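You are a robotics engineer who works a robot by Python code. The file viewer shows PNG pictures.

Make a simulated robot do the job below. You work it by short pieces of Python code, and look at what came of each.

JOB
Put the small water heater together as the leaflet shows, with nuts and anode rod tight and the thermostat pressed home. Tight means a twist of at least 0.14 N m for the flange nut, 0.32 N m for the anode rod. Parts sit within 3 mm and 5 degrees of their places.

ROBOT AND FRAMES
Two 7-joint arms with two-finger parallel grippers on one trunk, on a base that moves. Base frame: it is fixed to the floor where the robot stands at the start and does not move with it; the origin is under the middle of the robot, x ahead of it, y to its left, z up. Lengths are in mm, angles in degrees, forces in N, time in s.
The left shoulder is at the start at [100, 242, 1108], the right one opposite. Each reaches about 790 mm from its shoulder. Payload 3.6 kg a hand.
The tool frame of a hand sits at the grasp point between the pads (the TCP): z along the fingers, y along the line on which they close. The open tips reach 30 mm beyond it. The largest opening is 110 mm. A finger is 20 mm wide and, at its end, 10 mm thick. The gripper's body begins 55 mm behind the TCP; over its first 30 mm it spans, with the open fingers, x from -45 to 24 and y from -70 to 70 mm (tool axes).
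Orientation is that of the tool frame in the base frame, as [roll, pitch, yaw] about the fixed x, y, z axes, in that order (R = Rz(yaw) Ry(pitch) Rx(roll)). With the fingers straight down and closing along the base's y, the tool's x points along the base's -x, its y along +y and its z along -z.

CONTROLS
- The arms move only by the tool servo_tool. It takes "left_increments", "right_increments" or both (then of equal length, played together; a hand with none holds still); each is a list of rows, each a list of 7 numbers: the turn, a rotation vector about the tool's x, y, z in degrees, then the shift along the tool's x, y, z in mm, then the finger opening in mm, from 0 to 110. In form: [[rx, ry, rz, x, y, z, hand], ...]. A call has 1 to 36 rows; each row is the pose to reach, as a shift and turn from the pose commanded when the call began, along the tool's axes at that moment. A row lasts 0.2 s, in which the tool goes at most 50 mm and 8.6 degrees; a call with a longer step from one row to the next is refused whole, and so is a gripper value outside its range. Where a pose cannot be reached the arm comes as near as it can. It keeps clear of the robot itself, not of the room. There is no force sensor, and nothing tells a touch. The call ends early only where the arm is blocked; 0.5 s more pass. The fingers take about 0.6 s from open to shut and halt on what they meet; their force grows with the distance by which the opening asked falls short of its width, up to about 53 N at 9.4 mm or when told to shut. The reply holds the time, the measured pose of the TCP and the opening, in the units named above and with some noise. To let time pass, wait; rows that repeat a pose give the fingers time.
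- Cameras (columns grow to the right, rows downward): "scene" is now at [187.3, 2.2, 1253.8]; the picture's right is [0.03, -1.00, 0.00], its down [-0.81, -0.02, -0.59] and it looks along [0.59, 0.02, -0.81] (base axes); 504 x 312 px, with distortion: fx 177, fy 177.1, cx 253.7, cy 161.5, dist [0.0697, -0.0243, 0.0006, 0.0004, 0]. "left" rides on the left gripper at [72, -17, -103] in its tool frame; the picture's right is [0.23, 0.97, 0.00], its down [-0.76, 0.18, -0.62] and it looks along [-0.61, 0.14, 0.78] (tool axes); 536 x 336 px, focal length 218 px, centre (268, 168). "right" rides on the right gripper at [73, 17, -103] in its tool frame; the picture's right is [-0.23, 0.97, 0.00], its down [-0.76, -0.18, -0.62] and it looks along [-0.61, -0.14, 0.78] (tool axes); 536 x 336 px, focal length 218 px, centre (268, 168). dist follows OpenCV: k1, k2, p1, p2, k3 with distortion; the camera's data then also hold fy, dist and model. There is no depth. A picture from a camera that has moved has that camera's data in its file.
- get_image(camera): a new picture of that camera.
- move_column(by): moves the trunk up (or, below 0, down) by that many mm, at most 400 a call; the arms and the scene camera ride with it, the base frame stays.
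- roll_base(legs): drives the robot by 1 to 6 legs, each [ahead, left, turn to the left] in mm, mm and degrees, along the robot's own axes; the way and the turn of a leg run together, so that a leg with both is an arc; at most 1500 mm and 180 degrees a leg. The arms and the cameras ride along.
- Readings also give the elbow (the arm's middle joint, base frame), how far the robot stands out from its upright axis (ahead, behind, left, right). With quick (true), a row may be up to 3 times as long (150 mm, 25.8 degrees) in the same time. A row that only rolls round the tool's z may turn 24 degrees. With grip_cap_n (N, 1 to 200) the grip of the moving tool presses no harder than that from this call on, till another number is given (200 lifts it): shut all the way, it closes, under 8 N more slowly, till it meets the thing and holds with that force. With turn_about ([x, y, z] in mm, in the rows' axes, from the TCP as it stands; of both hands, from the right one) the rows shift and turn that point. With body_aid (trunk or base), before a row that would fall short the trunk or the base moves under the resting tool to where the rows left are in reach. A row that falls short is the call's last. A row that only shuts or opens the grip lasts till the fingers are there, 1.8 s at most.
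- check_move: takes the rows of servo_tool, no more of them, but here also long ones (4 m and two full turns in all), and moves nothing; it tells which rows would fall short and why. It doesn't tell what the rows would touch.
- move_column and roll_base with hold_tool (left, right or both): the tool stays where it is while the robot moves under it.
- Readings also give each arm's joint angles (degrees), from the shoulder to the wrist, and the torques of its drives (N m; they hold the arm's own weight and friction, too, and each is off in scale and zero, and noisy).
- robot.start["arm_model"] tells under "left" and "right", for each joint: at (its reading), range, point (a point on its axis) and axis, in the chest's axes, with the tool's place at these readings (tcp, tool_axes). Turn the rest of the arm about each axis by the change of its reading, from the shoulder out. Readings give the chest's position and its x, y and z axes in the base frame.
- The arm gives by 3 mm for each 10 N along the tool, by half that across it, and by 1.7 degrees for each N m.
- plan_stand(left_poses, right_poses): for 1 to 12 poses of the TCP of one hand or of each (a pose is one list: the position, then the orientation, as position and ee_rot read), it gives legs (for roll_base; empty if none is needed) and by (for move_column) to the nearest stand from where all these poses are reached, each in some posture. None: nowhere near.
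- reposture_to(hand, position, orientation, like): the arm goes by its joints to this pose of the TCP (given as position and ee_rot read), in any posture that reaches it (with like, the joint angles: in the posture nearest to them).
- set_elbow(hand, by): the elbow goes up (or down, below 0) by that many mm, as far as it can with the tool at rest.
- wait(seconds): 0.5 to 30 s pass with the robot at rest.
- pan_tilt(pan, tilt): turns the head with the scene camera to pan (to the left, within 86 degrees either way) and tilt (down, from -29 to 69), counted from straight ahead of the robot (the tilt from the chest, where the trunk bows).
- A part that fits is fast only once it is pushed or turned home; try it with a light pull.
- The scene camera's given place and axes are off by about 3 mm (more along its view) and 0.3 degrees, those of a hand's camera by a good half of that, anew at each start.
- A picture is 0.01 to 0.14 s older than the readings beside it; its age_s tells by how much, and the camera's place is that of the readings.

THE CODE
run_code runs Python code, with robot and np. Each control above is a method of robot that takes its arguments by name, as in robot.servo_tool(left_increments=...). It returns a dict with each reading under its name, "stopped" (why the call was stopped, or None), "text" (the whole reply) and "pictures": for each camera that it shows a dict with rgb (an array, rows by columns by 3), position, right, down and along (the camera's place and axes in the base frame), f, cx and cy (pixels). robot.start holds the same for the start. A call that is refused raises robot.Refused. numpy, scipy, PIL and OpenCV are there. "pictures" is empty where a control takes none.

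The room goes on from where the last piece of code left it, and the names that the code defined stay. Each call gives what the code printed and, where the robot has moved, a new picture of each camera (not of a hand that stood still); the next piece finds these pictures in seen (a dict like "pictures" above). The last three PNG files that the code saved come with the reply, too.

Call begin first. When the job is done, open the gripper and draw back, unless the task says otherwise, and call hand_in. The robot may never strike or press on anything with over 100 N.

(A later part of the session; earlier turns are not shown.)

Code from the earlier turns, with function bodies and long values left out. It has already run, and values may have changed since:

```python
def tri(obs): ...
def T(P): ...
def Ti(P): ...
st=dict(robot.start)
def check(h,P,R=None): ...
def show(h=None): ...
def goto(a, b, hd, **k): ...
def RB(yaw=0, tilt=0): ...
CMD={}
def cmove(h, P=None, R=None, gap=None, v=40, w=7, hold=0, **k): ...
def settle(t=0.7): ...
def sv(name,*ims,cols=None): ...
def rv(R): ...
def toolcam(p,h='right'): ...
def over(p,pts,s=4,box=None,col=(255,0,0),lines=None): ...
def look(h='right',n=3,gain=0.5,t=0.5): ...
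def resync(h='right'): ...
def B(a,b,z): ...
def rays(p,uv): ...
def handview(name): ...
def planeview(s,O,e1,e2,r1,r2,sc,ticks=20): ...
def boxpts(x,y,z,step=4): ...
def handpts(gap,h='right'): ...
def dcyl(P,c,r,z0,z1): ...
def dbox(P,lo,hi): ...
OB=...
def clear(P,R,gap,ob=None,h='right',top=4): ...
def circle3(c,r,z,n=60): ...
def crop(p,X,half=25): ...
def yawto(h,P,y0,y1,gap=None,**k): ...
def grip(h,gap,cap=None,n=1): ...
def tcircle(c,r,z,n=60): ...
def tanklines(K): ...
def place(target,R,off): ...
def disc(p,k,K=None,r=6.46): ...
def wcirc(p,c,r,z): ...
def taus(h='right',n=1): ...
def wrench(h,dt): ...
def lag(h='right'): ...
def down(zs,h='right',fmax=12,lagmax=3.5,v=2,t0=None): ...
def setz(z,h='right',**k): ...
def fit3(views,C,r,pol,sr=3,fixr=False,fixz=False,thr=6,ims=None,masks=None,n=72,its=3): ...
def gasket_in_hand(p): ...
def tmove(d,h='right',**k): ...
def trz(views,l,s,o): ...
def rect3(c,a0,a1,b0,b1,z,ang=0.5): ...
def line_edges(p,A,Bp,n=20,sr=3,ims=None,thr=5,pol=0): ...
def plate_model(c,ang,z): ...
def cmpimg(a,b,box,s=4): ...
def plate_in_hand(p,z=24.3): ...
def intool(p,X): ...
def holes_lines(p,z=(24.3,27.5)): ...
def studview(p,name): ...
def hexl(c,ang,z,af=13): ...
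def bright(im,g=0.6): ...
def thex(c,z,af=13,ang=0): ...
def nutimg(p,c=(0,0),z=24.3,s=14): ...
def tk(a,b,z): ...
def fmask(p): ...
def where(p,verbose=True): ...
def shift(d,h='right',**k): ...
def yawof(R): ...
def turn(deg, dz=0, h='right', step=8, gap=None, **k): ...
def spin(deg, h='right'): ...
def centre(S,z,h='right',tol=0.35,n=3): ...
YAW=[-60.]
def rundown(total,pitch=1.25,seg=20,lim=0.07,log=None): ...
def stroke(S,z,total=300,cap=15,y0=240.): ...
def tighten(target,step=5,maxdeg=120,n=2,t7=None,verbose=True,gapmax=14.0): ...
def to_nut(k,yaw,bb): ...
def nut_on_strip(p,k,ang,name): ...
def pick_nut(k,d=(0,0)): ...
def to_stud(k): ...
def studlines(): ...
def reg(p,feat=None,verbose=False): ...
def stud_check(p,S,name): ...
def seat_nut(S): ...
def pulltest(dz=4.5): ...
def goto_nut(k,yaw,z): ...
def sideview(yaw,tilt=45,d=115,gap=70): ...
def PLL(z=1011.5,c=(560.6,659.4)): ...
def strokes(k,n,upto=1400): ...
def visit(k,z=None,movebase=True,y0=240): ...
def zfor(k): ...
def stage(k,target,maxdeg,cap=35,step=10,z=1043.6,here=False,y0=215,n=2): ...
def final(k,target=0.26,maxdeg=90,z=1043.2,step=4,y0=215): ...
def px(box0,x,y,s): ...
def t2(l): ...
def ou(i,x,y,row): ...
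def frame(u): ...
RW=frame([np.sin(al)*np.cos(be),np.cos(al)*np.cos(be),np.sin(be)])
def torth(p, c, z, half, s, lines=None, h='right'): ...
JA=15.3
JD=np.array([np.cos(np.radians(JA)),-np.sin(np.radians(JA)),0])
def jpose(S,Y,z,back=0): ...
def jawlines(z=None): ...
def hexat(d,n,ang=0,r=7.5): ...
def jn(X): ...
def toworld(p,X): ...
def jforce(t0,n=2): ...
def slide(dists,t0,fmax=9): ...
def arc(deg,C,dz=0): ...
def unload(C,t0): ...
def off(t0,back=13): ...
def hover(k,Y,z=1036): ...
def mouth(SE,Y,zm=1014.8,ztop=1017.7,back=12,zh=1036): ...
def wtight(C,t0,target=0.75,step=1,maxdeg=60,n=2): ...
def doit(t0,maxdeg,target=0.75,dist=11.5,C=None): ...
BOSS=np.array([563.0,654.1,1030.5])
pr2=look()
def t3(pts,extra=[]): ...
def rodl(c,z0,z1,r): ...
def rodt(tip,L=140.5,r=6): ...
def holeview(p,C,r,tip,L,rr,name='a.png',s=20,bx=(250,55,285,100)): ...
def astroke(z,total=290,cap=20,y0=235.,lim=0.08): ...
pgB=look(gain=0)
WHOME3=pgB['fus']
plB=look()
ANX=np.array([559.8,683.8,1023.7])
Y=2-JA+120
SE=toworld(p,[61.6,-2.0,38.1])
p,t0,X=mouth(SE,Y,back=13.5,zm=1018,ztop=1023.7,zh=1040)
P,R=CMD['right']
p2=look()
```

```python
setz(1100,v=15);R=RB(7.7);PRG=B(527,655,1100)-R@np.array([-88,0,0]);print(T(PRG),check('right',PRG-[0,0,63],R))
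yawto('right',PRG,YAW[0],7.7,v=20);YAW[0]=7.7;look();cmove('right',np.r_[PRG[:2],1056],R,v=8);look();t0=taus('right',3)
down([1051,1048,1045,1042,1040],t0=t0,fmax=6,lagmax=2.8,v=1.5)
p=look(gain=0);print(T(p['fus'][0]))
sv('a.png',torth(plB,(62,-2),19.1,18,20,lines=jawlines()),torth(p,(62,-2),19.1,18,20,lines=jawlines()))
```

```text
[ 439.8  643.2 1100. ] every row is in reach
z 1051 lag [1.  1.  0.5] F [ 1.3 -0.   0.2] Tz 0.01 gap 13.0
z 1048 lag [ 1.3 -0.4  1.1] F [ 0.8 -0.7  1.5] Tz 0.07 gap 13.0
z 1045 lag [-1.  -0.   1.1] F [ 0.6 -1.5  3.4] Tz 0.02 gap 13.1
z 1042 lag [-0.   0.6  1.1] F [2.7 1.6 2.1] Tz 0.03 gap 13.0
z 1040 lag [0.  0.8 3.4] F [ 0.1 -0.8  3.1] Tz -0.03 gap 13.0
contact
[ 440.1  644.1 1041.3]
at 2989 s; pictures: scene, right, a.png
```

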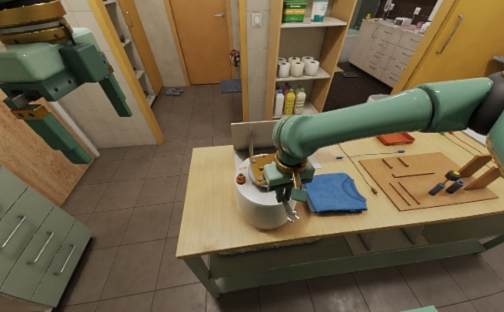

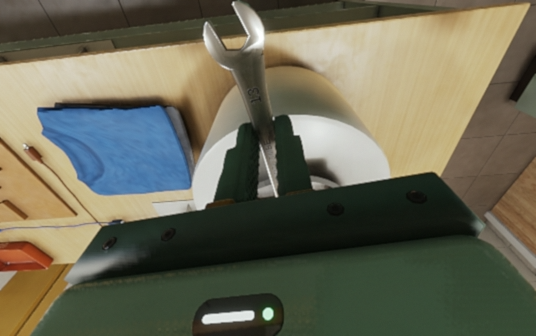

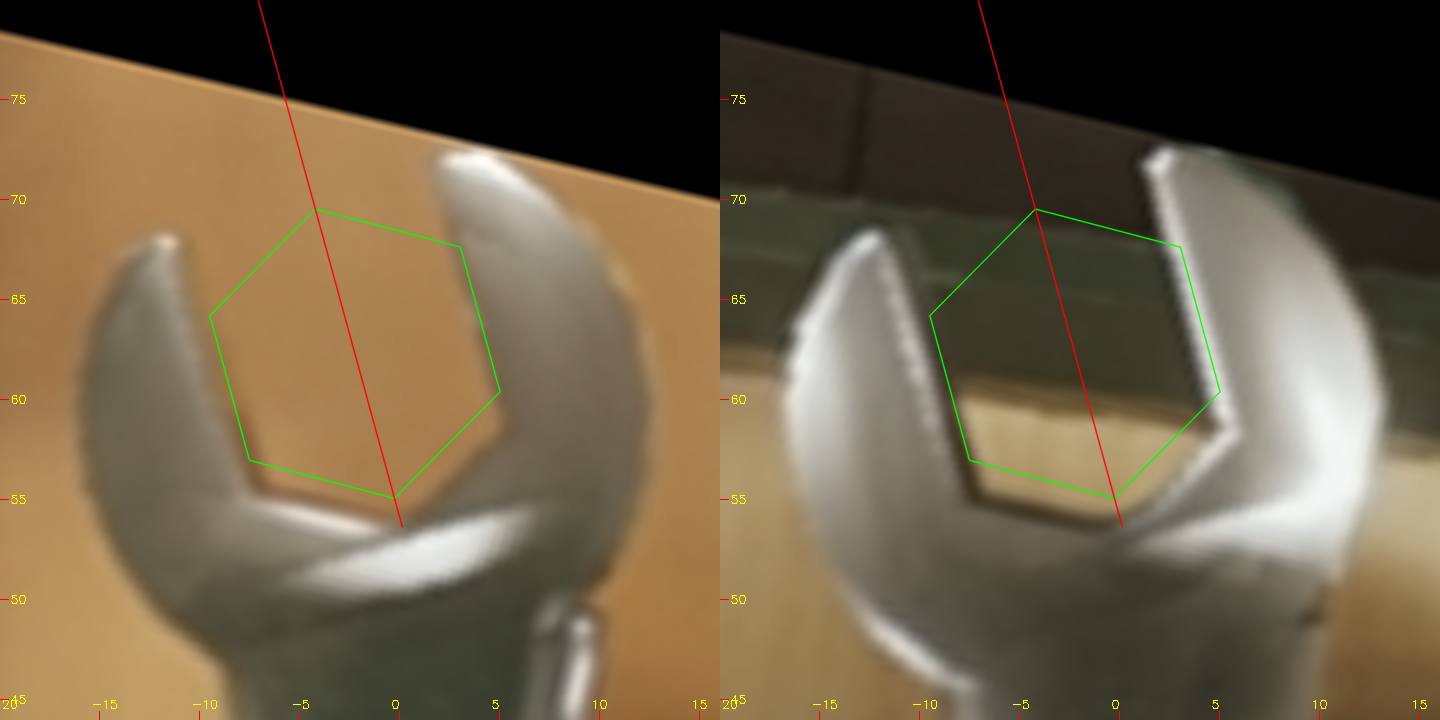

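```python
down([1038.2,1036.6],t0=t0,fmax=8,lagmax=4,v=1.5);p=look(gain=0);print(T(p['fus'][0]))
setz(1050,v=3);setz(1100,v=15);resync()
Y=2-JA+120;P,R=jpose(ANX,Y,1085);yawto('right',P,YAW[0],Y,v=20);YAW[0]=Y;look();cmove('right',*jpose(ANX,Y,1040),v=10);p=look()
X=intool(p,ANX);print(X,jn(X))
sv('a.png',torth(plB,(62,-2),19.1,18,20,lines=jawlines()),torth(p,(62,-2),19.1,18,20,lines=jawlines()))
sv('b.png',torth(p,(60,-2),X[2],16,25,lines=[hexat(*jn(X))]))
```

```text
z 1038.2 lag [-0.6  0.3  1.2] F [2.9 1.4 2.9] Tz 0.04 gap 13.0
z 1036.6 lag [-1.1 -1.3  2.7] F [-0.9 -1.8  3.9] Tz 0.01 gap 13.0
[ 439.2  643.2 1038.5]
[60.7 -3.  38.2] [-1.3 -1.1]
at 3000 s; pictures: scene, right, a.png, b.png
```

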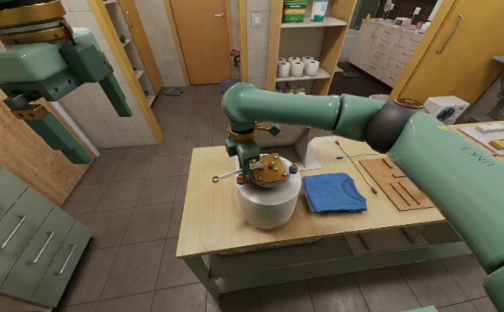

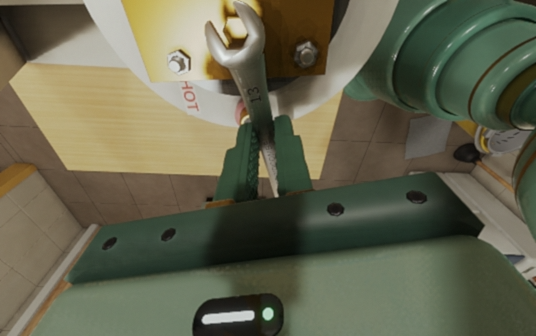

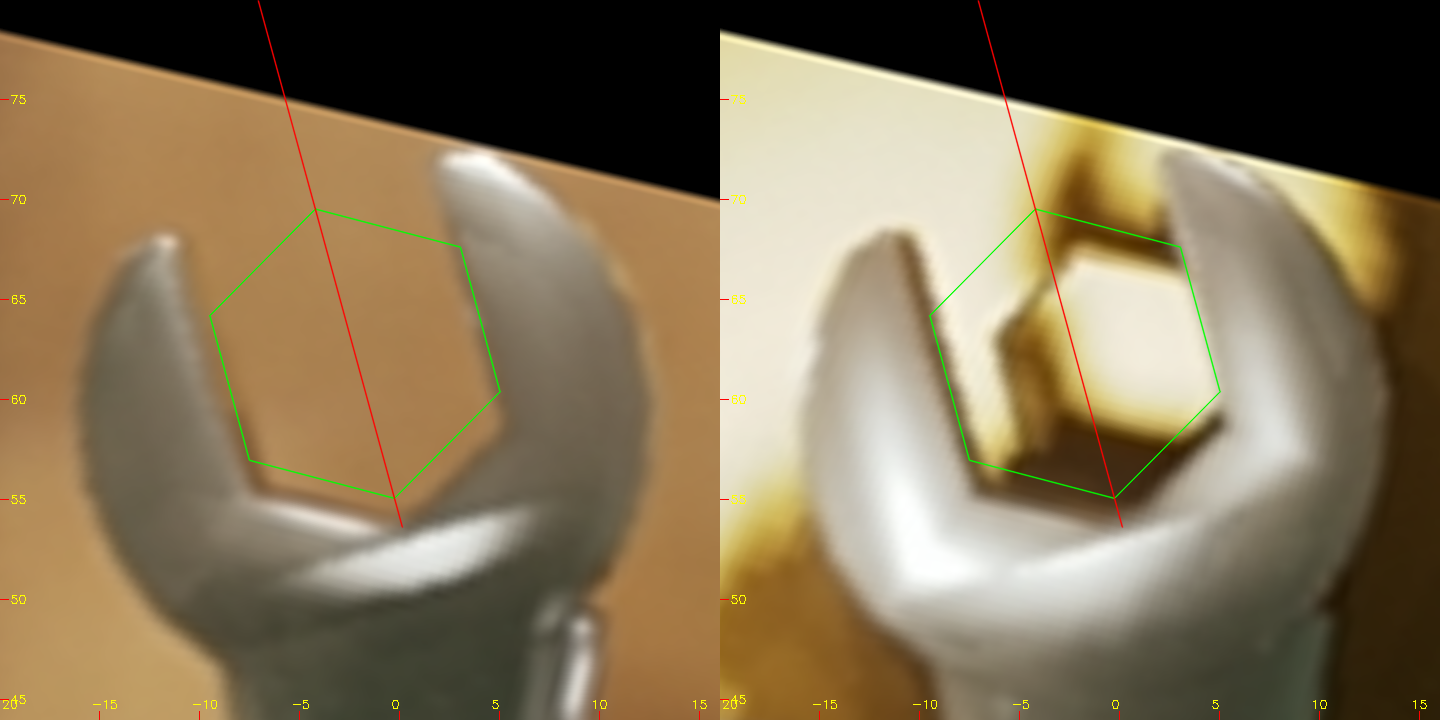

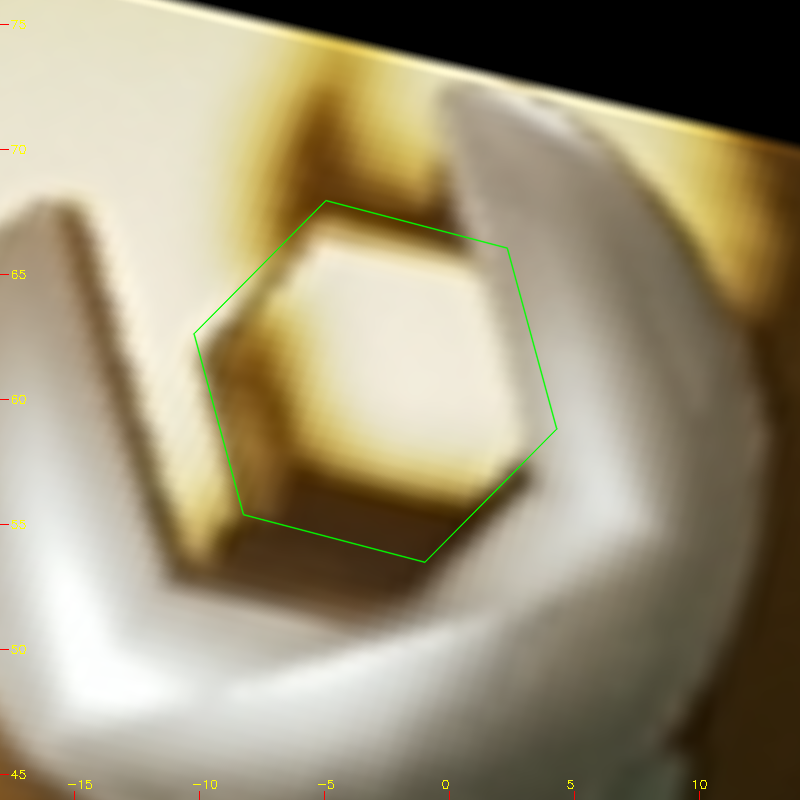

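```python
J=np.array([62.0,-2.1,21.0]);CN=np.array([62.2,-2.4,21.0])
SE=toworld(p,[60.2,-2.8,38.2]);print(SE)
p,t0,X=mouth(SE,Y,back=18.5,zm=1017.6,ztop=1023.7,zh=1040)
slide([3,2],t0);p=look(gain=0);X=intool(p,SE);print(X,jn(X))
sv('a.png',torth(p,(62,-2),19.1,16,25,lines=jawlines()),torth(p,(62,-2),X[2],16,25,lines=[hexat(*jn(X)),jawlines()[1]]))
```

```text
[ 559.5  684.3 1023.7]
[81.2 -7.4 15.6] [19.5  0.1] (array([-0. , -0.2, -0. ]), np.float64(0.014725955765783375)) [-1.1  1.1 -0.5]
F d,n,up [0.7 0.8 0.2] T 0.02 lag d,n -1.0 -0.5
F d,n,up [-0.3 -0.5  0.5] T -0.03 lag d,n -1.6 0.4
[76.  -6.2 15.1] [14.2 -0.2]
at 3009 s; pictures: scene, right, a.png
```

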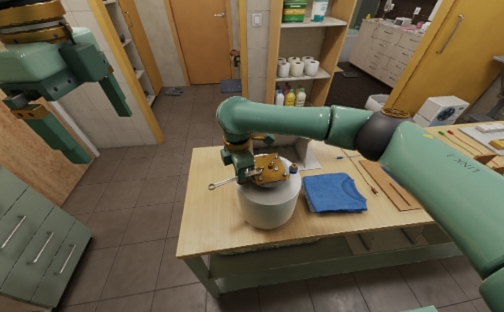

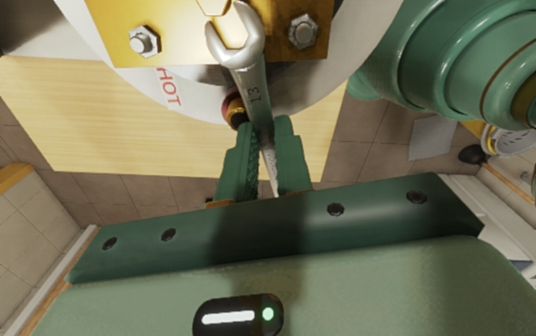

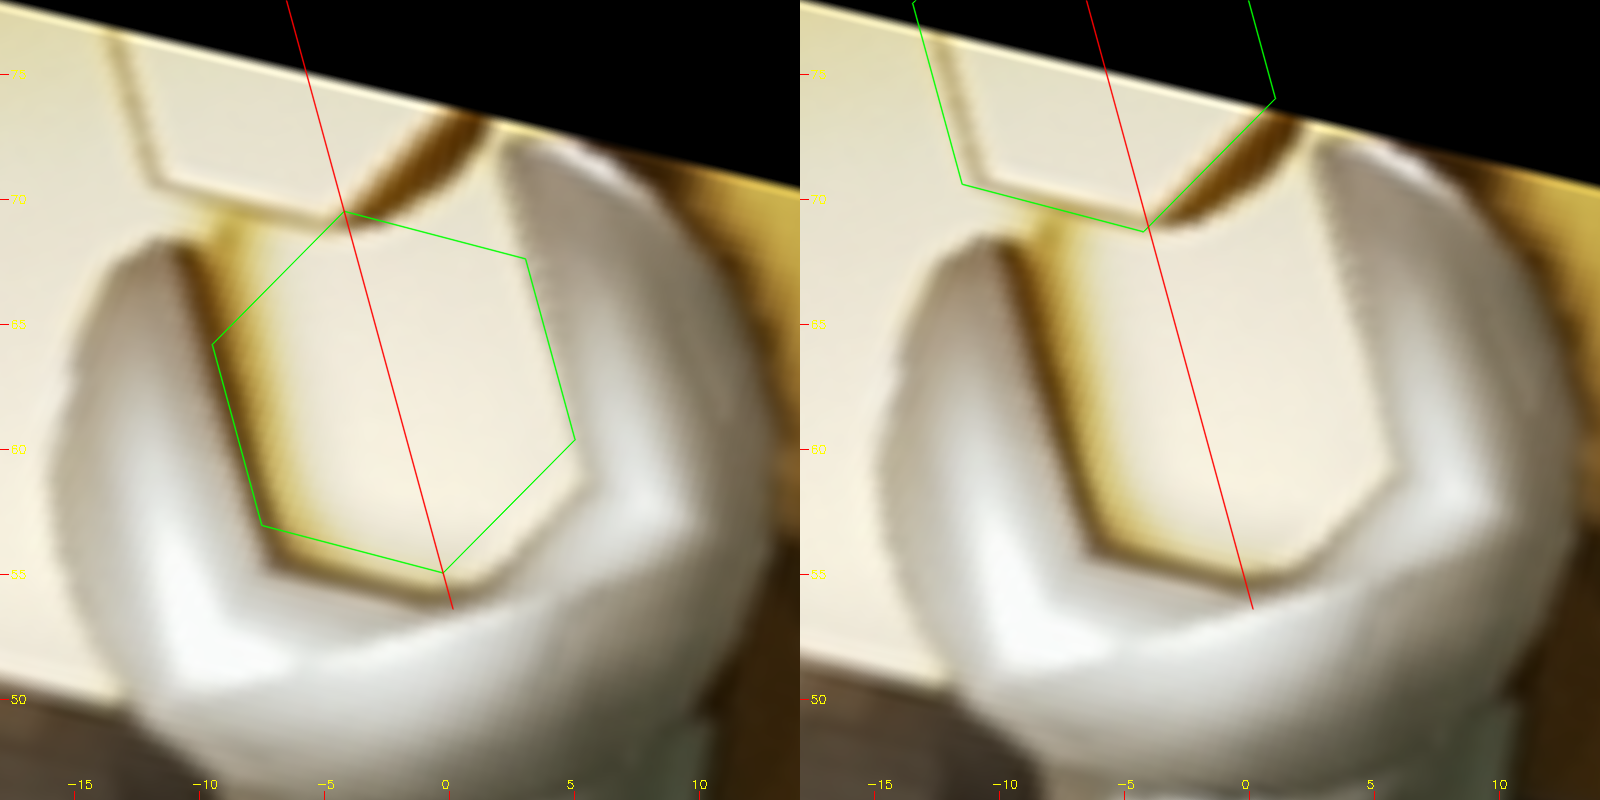

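```python
ok=slide([2],t0)
t0,Ye,Tn=doit(t0,45,target=0.85,dist=12.0);print(Y,Ye)
```

```text
F d,n,up [-0.9 -0.8 -0.1] T -0.1 lag d,n -1.6 1.7
F d,n,up [-0.8  0.4 -0.7] T -0.09 lag d,n -0.6 0.4
F d,n,up [-1.   0.4  0.5] T -0.06 lag d,n 0.5 0.5
F d,n,up [-0.2  1.6 -0.2] T -0.04 lag d,n 0.0 0.0
F d,n,up [ 0.1  1.3 -0.4] T 0.01 lag d,n -1.2 0.4
F d,n,up [ 0.   1.9 -0.1] T 0.01 lag d,n -0.3 -0.0
F d,n,up [-1.1  1.1 -0.4] T -0.05 lag d,n 0.2 0.7
turned 18 [0.06, 0.06, 0.13, 0.4, 0.48, 0.52, 0.49, 0.54, 0.57, 0.57, 0.55, 0.58, 0.59, 0.59, 0.6, 0.63, 0.65, 1.05] F [-0.8  5.4 -1.1] t7 0.69
unload [-0.8  5.6 -1. ] 1.02
unload [-0.2  2.5  0.8] 0.32
unload [-2.4  0.5  0.5] 0.11
unload [-0.2 -0.7 -0.2] 0.01
106.7 88.7
at 3044 s; pictures: scene, right, a.png
```

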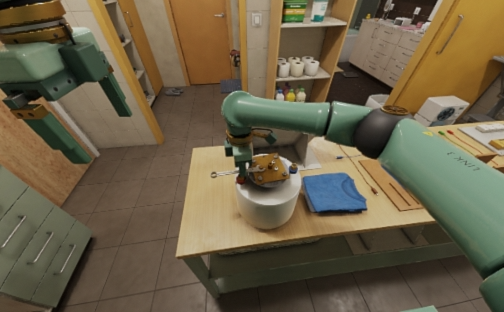

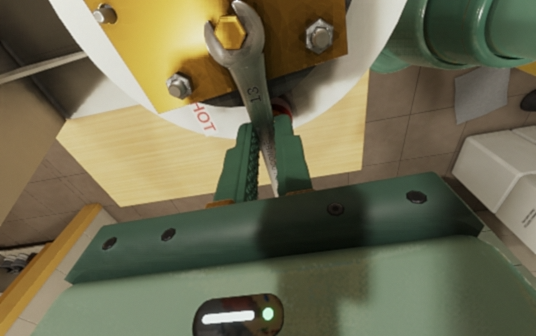

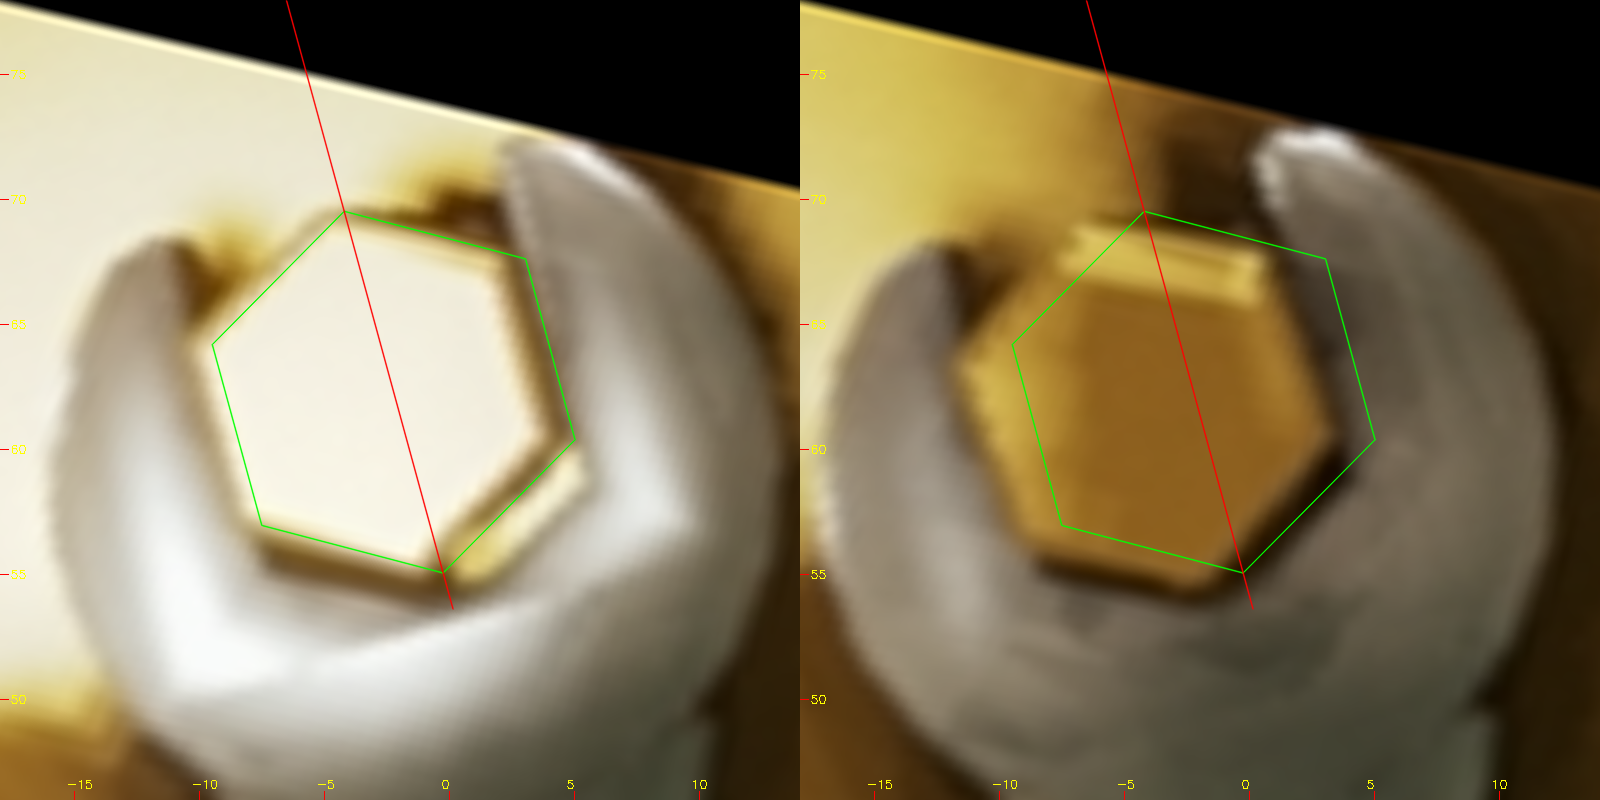

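```python
off(t0,back=17)
setz(1140,v=20);cmove('right',B(520,560,1140),RB(120));goto(106,112,0);resync()
yawto('right',B(660,-60,1040),120,-88.5);YAW[0]=-88.5
PW3=WHOME3[0]+Ti([0,-1.0,0])
cmove('right',PW3+[0,0,60],RW,v=20);look();cmove('right',PW3+[0,0,14],RW,v=8);p=look();show('right')
t0=taus('right',3);z=PW3[2]
down([z+9,z+6,z+4],t0=t0,fmax=3.5,lagmax=2.8,v=1.5)
p=look(gain=0);print(T(p['fus'][0]),T(WHOME3[0]))
sv('a.png',over(pgB,[],4,(190,0,340,200)),over(p,[],4,(190,0,340,200)))
```

```text
F d,n,up [ 1.1  0.3 -0.5] T 0.04 lag d,n 0.4 0.5
F d,n,up [ 1.5  0.8 -0.7] T 0.11 lag d,n -1.8 1.9
F d,n,up [-0.4 -0.  -0.1] T -0.0 lag d,n -1.6 0.4
F d,n,up [-0.6 -1.2 -0.6] T 0.07 lag d,n 0.5 0.3
base bench [110.7 115.1] 0.0
right [649.8, -209.4, 858.4] [-180.0, -4.9, 75.8] gap 13.0 q [78.5, 16.2, -111.9, 47.1, 120.0, -67.9, 139.8] elb [395.6, -283.1, 1187.7]
base [133.5, 87.9, -12.8] out [628.0, 318.0, 500.0, 378.0] chest [159.4, 81.4, 1283.4] trav [-396.0, 367.0] t 3071.2
z 853.0 lag [0.6 0.7 1.1] F [ 0.9 -0.5  0.2] Tz 0.05 gap 13.0
z 850.0 lag [-0.8  0.1 -0.5] F [ 1.4  0.1 -1.1] Tz 0.08 gap 13.0
z 848.0 lag [-1.4  2.2 -0. ] F [ 1.8  0.4 -1.1] Tz 0.06 gap 13.0
[679.7 -60.6 848.5] [680.5 -61.4 844. ]
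at 3075 s; pictures: scene, right, left, a.png
```

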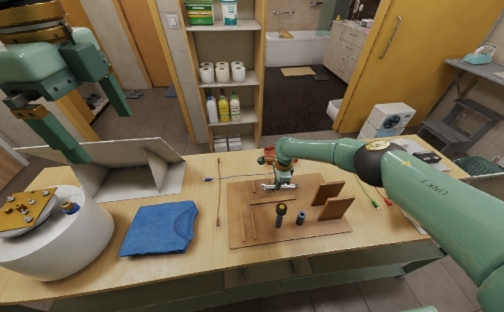

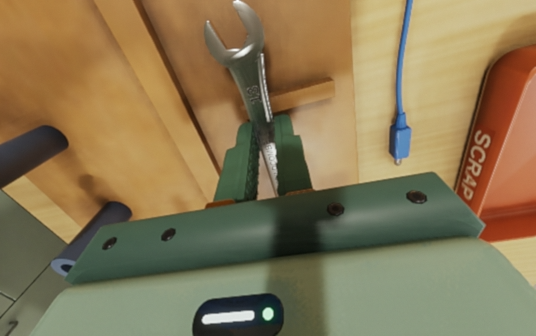

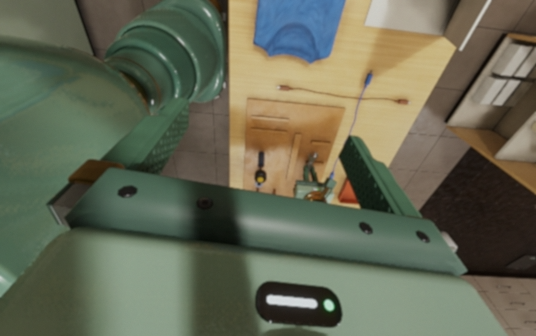

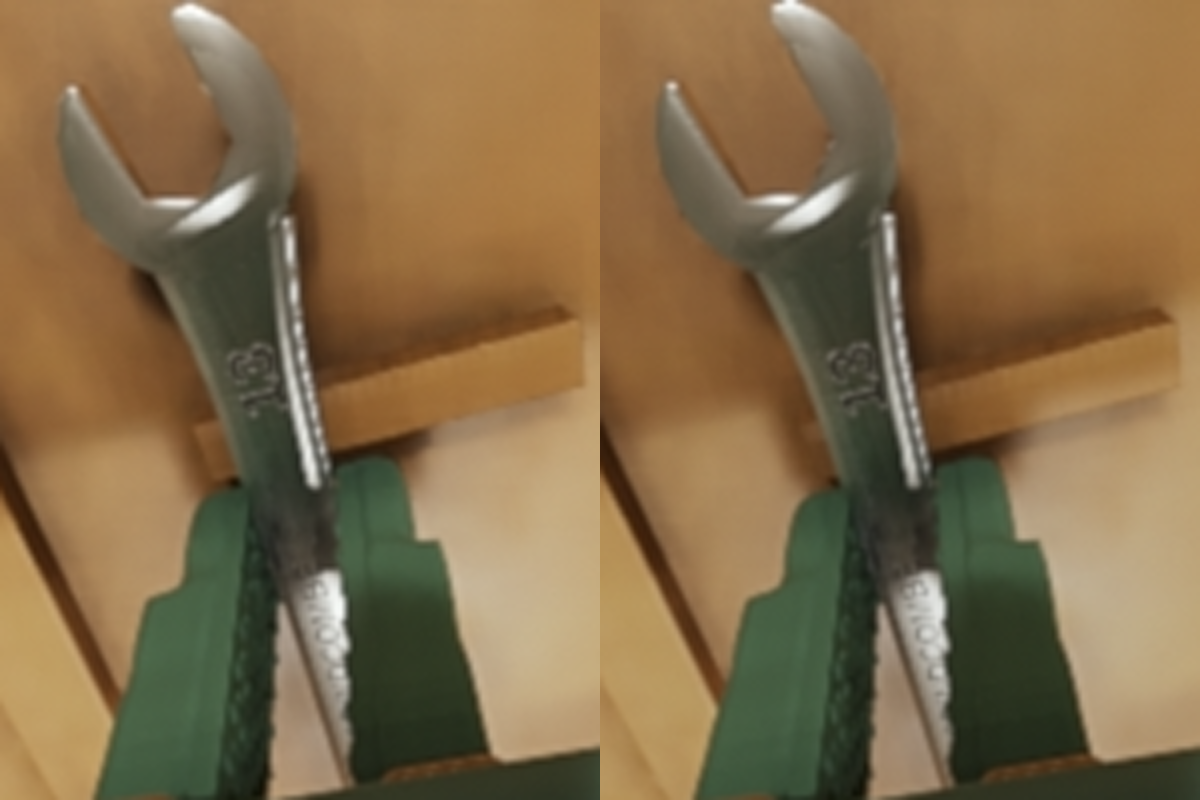

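```python
grip('right',0,8);settle()
down([z+2.5,z+1.2,z,z-0.8],t0=t0,fmax=3.0,lagmax=3.0,v=1.5)
p=look(gain=0);print(T(p['fus'][0]))
setz(CMD['right'][0][2]+0.7,v=1);grip('right',24);settle()
P,R=CMD['right'];cmove('right',P-R[:,2]*25,R,v=6);pr3=look();setz(1030,v=25)
goto(40,130,0);resync()
THM=np.array([518.2,-28.3,936.5]);TV=[]
for y,dx,dy,z in [(-40,10,0,1000),(50,10,0,1000),(140,10,0,1000),(225,10,0,1000),(180,-70,0,975),(180,10,-120,985)]:
    R=RB(y);P=B(THM[0],THM[1],z)-R@np.array([dx,dy,0]);setz(1005,v=15);yawto('right',np.r_[P[:2],1005],YAW[0],y,gap=90,v=25);YAW[0]=y
    c=clear(P,R,90,OB)[0];print(c)
    if c[0]>5: cmove('right',P,R,v=10)
    look();TV.append(look())
tb=[crop(p,Ti(THM-[0,0,30]),50) for p in TV]
sv('a.png',*[over(p,[Ti(THM)],5,b) for p,b in zip(TV,tb)],cols=3)
sv('c.png',over(pr2,[],3,(190,0,340,200)),over(pr3,[],3,(190,0,340,200)))
```

```text
z 846.5 lag [ 0.1 -1.2  1. ] F [-0.5 -1.1  0.9] Tz 0.02 gap 13.8
z 845.2 lag [-1.5 -0.8 -0.1] F [-0.   0.4  0.8] Tz -0.04 gap 13.8
z 844.0 lag [-0.2 -0.9  1.2] F [-0.2 -0.9  0.7] Tz 0.06 gap 13.8
z 843.2 lag [-0.4 -0.8  2. ] F [ 1.3 -0.   2.1] Tz 0.03 gap 13.8
[680.4 -62.4 844.8]
base bench [ 36.9 129.4] 0.3000000000000007
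(42.4, 'fing', 'th')
(42.6, 'fing', 'th')
(42.4, 'fing', 'th')
(42.6, 'fing', 'th')
(57.5, 'fing', 'th')
(7.0, 'fing', 'stand')
at 3115 s; pictures: scene, right, left, a.png, c.png
```

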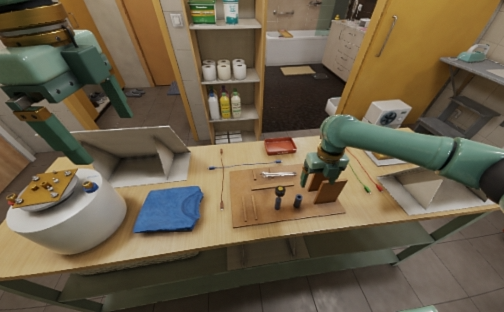

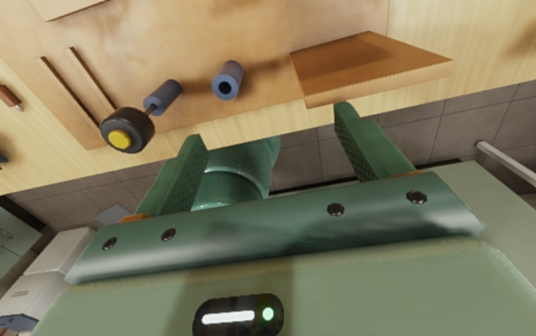

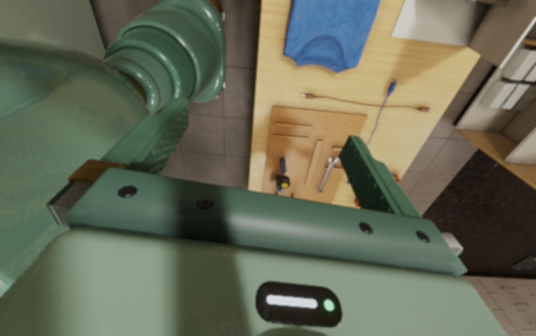

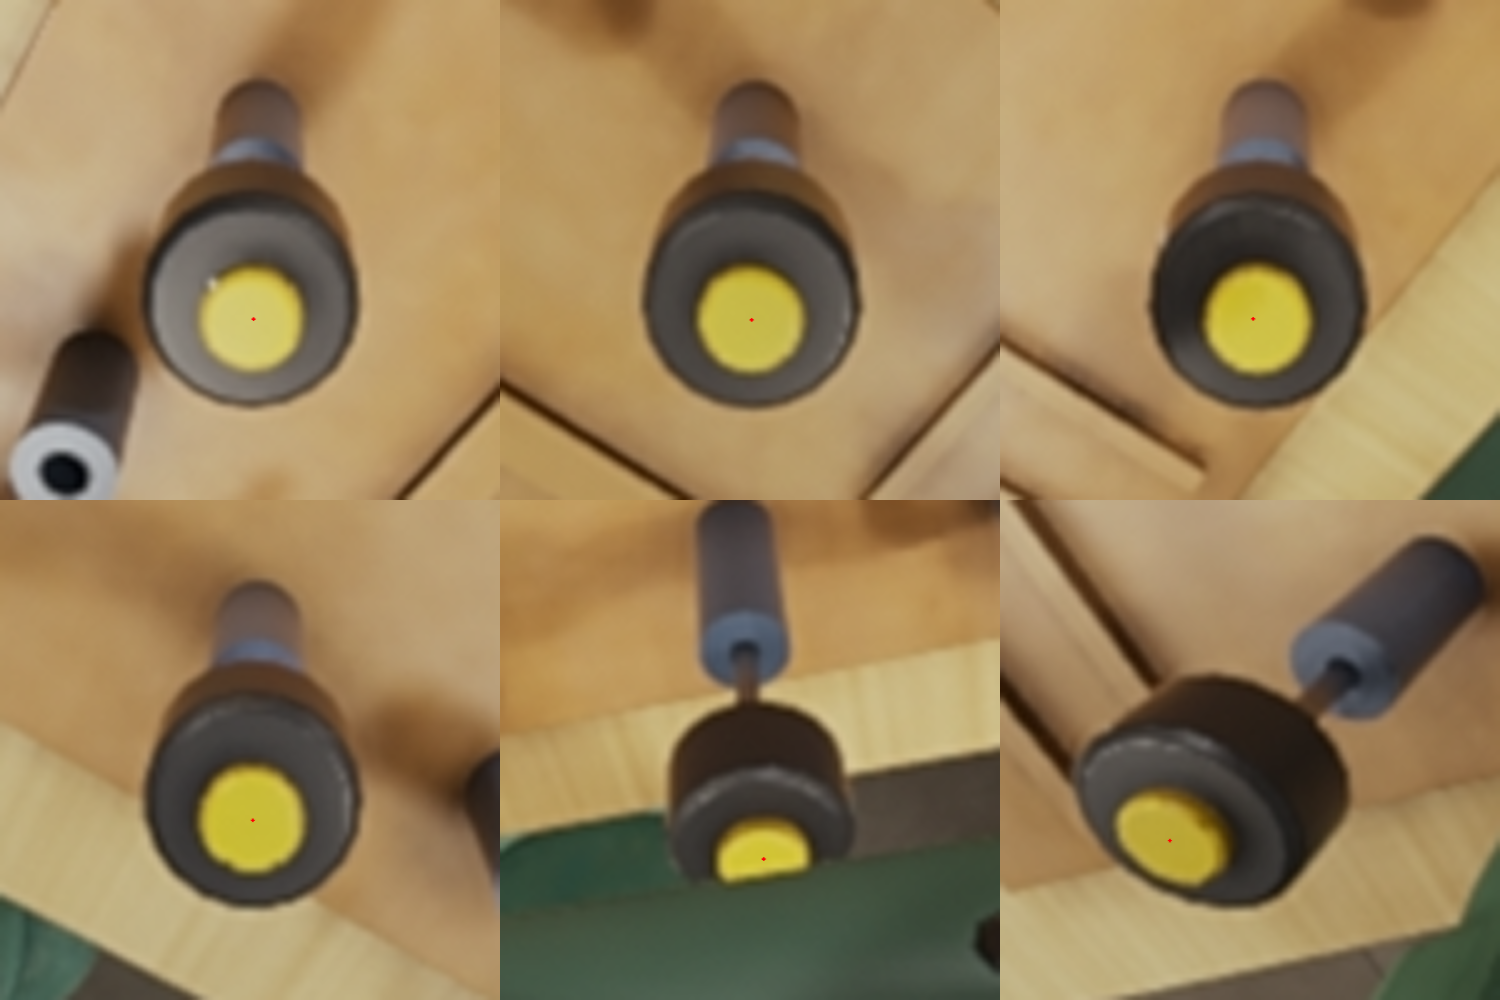

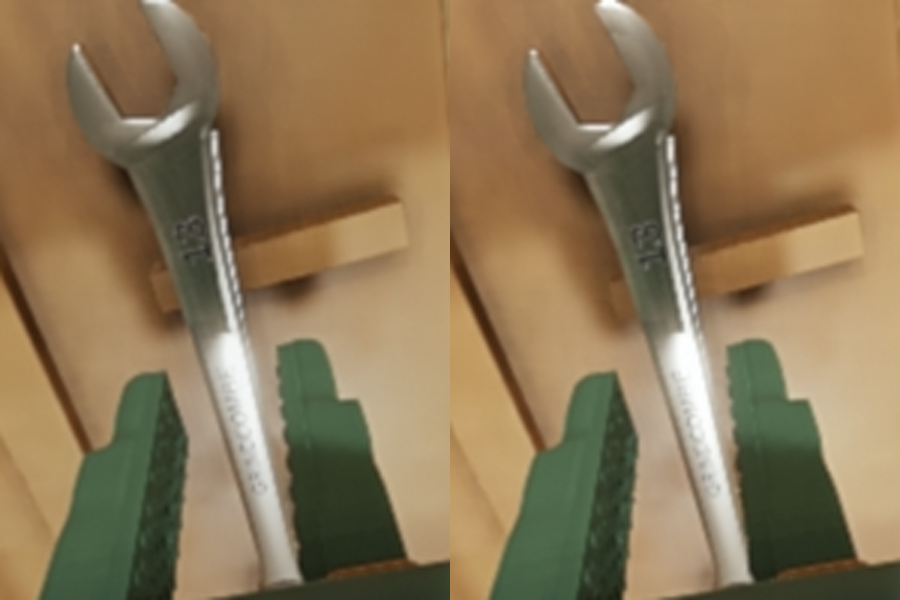

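```python
def yel(p): 
    a=p['rgb'].astype(float);return (a[...,0]+a[...,1])/2-a[...,2]
print('knob',fit3(TV[:4]+[TV[5]],THM,8.5,-1,sr=2.5,ims=[yel(p) for p in TV[:4]+[TV[5]]],masks=False))
def t4(l):
    X,r=tri([(TV[i],*px(tb[i],x,y,5)) for i,x,y in l]);return T(X),r
print('holder',t4([(4,245,150),(5,343,170)]))
c=THM[:2]
sv('a.png',*[over(p,[],7,b,lines=[circle3(c,8.5,936.5),circle3(c,17.5,930),circle3(c,17.5,910),(circle3(c,10,870),(255,0,0)),(circle3(c,3,870),(255,0,0)),(circle3(c,10,810),(255,0,0))]) for p,b in [(TV[i],tb[i]) for i in (1,3,4,5)]],cols=2)
```

```text
knob (array([518.1, -28.5, 936.4]), np.float64(8.29), np.float64(0.24), [72, 72, 72, 72, 72])
holder (array([518.2, -28.4, 868.3]), [[0.1, -0.3], [-0.1, 0.4]])
at 3115 s; pictures: a.png
```

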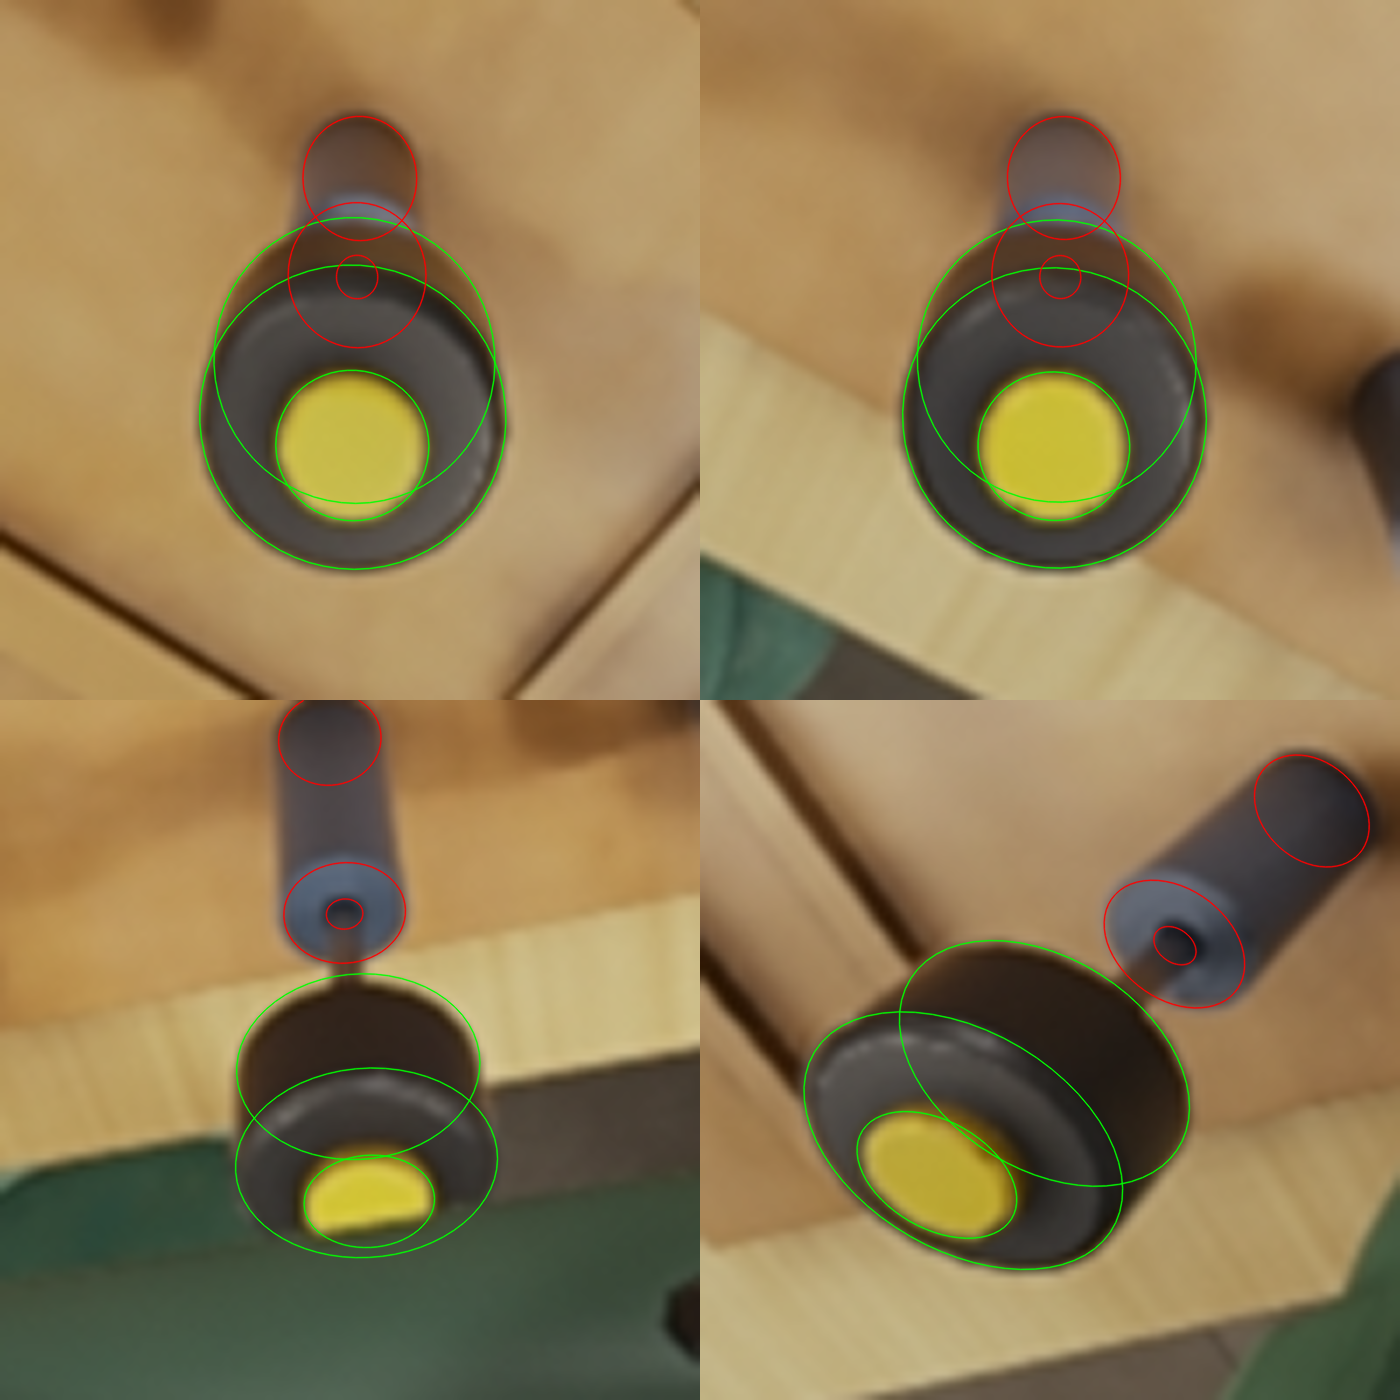

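```python
THM=np.array([518.15,-28.45,936.4])
setz(1000,v=15);cmove('right',B(*THM[:2],1000),RB(180),gap=52,v=25);YAW[0]=180.;look();cmove('right',B(*THM[:2],972),RB(180),v=8);p=look()
print(intool(p,THM),fit3([p],THM,8.3,-1,sr=2.5,ims=[yel(p)],masks=False,fixz=True))
cmove('right',B(*THM[:2],950),RB(180),v=5);look();cmove('right',B(*THM[:2],941.3),RB(180),v=3);p=look(gain=0.4)
print(intool(p,THM),fit3([p],THM,8.3,-1,sr=2.5,ims=[yel(p)],masks=False,fixz=True),rv(RB(180).T@p['fus'][1]))
sv('a.png',over(p,[],6,(205,70,335,200),lines=[circle3(THM,8.3,936.4),circle3(THM,18,931),(wcirc(p,(0,0),18,intool(p,[*THM[:2],931])[2]),(255,0,0))]))
```

```text
[ 0.6 -0.1 35.4] (array([516.7, -28.4, 936.4]), np.float64(8.22), np.float64(0.15), [72])
[0.4 0.5 4.3] (array([518.1, -29.2, 936.4]), np.float64(8.33), np.float64(0.36), [72]) [-0.1 -0.1 -0. ]
at 3124 s; pictures: scene, right, a.png
```

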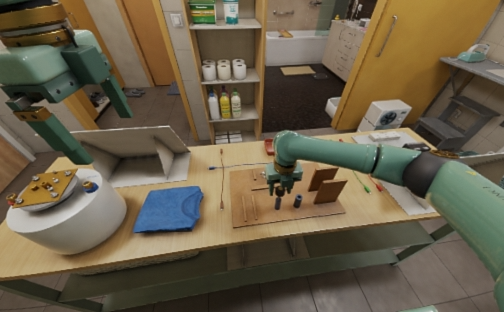

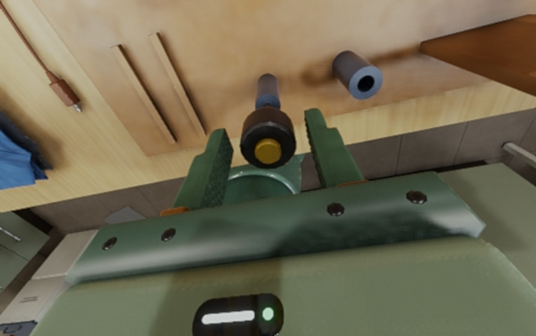

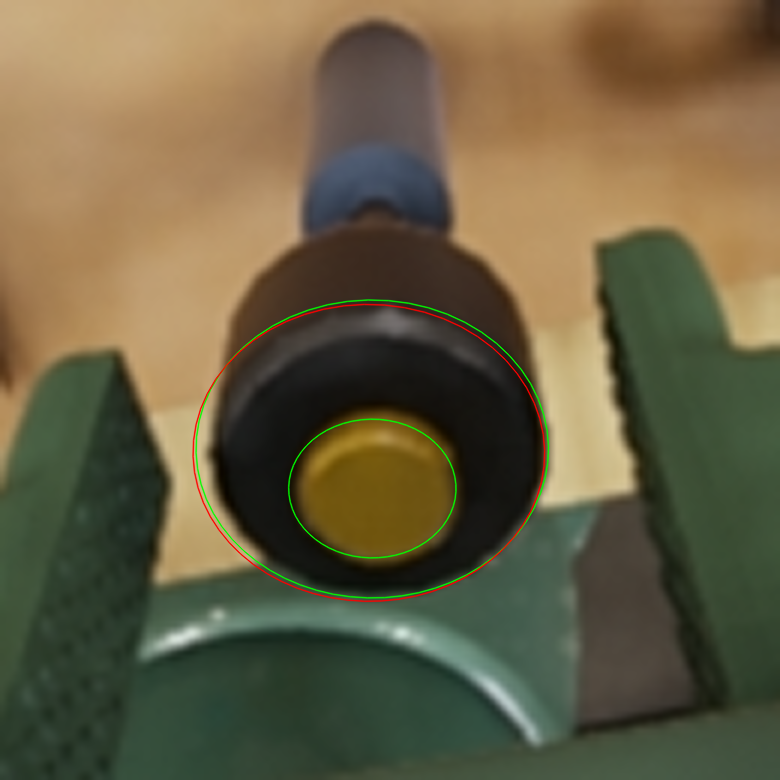

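```python
cmove('right',B(THM[0]-0.5,THM[1]-0.7,941.2),RB(180),v=2);p=look(gain=0);print(intool(p,THM))
grip('right',0,10);settle();grip('right',0,35);pt0=look(gain=0);print(st['right_finger_gap'],intool(pt0,THM),rv(RB(180).T@pt0['fus'][1]))
t0=taus('right',3);z0=CMD['right'][0][2]
for dz in [3,12,25,40,55,70]:
    setz(z0+dz,v=5);print(dz,wrench('right',taus('right',2)-t0)[:3],lag(),st['right_finger_gap'])
setz(1110,v=15);pt1=look();q=toolcam(pt1)
sv('a.png',over(q,[],9,(232,70,302,175),lines=[tcircle((0,0),3,129),(tcircle((0,0),17.3,31),(255,0,0)),tcircle((0,0),8.3,4.7)]),over(q,[],9,(232,70,302,175)))
```

```text
[-1.  -0.7  6. ]
34.5 [0.1 0.  5.8] [-0.2  0.1 -0.1]
3 [-0.6 -0.1 -0.1] [-0.5 -0.   0.4] 34.5
12 [-1.   0.  -0.1] [-0.2  0.7  0.1] 34.5
25 [-0.7 -0.5 -0.7] [ 0.2  1.  -1.3] 34.5
40 [-2.2 -1.2 -0.2] [0.2 0.2 0.4] 34.5
55 [-2.9 -1.2  0.2] [-0.8  0.7 -0.3] 34.5
70 [-3.1 -1.5 -0.6] [ 0.8 -0.6  0. ] 34.5
at 3139 s; pictures: scene, right, a.png
```

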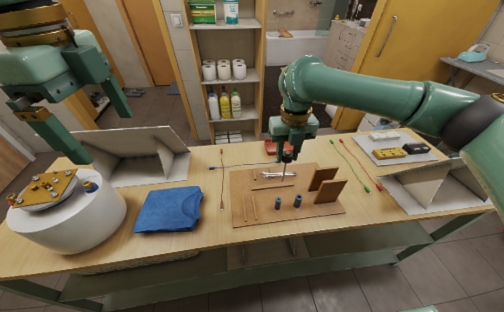

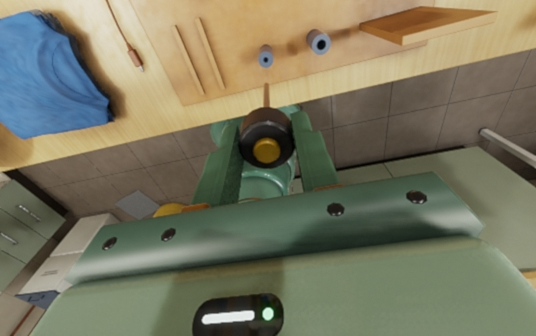

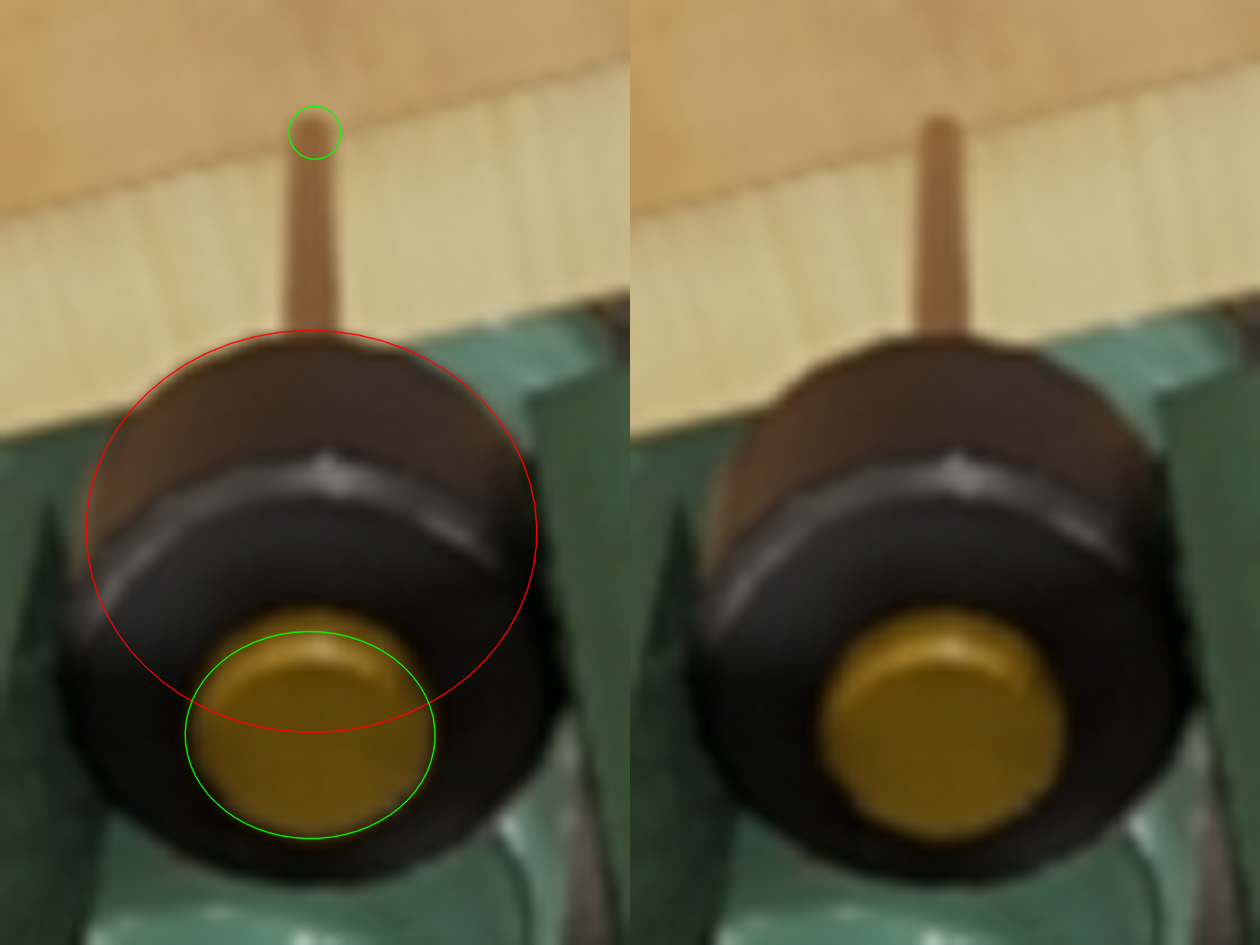

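```python
cmove('right',B(520,-28,1210),RB(180),v=25);goto(55,760,0);resync()
R=RB(186);print(check('right',B(*BOSS[:2],1205),R))
cmove('right',B(*BOSS[:2],1205),R,v=25);YAW[0]=186.;look();cmove('right',B(*BOSS[:2],1190),R,v=8);p=look();show('right')
print(intool(p,BOSS),rv(R.T@p['fus'][1]));reg(p,verbose=True)
holeview(p,BOSS,3.4,(-0.4,-0.3),131.5,2.7,s=24,bx=(253,60,282,98))
```

```text
base bench [ 58.7 760.5] 0.40000000000000036
every row is in reach
right [694.9, 512.9, 1190.1] [-179.8, -0.2, -7.0] gap 34.5 q [101.7, 23.8, -83.5, 84.1, 139.3, -124.3, -81.2] elb [487.2, 320.0, 1325.2]
base [225.7, 728.4, -12.4] out [605.0, 310.0, 501.0, 409.0] chest [252.6, 721.4, 1286.5] trav [-399.0, 364.0] t 3148.6
[ -1.4   0.5 159.3] [0.2 0.2 0.2]
reg [ 0.6 -0.4 -0. ] ['cold']
at 3149 s; pictures: scene, right, left, a.png
```

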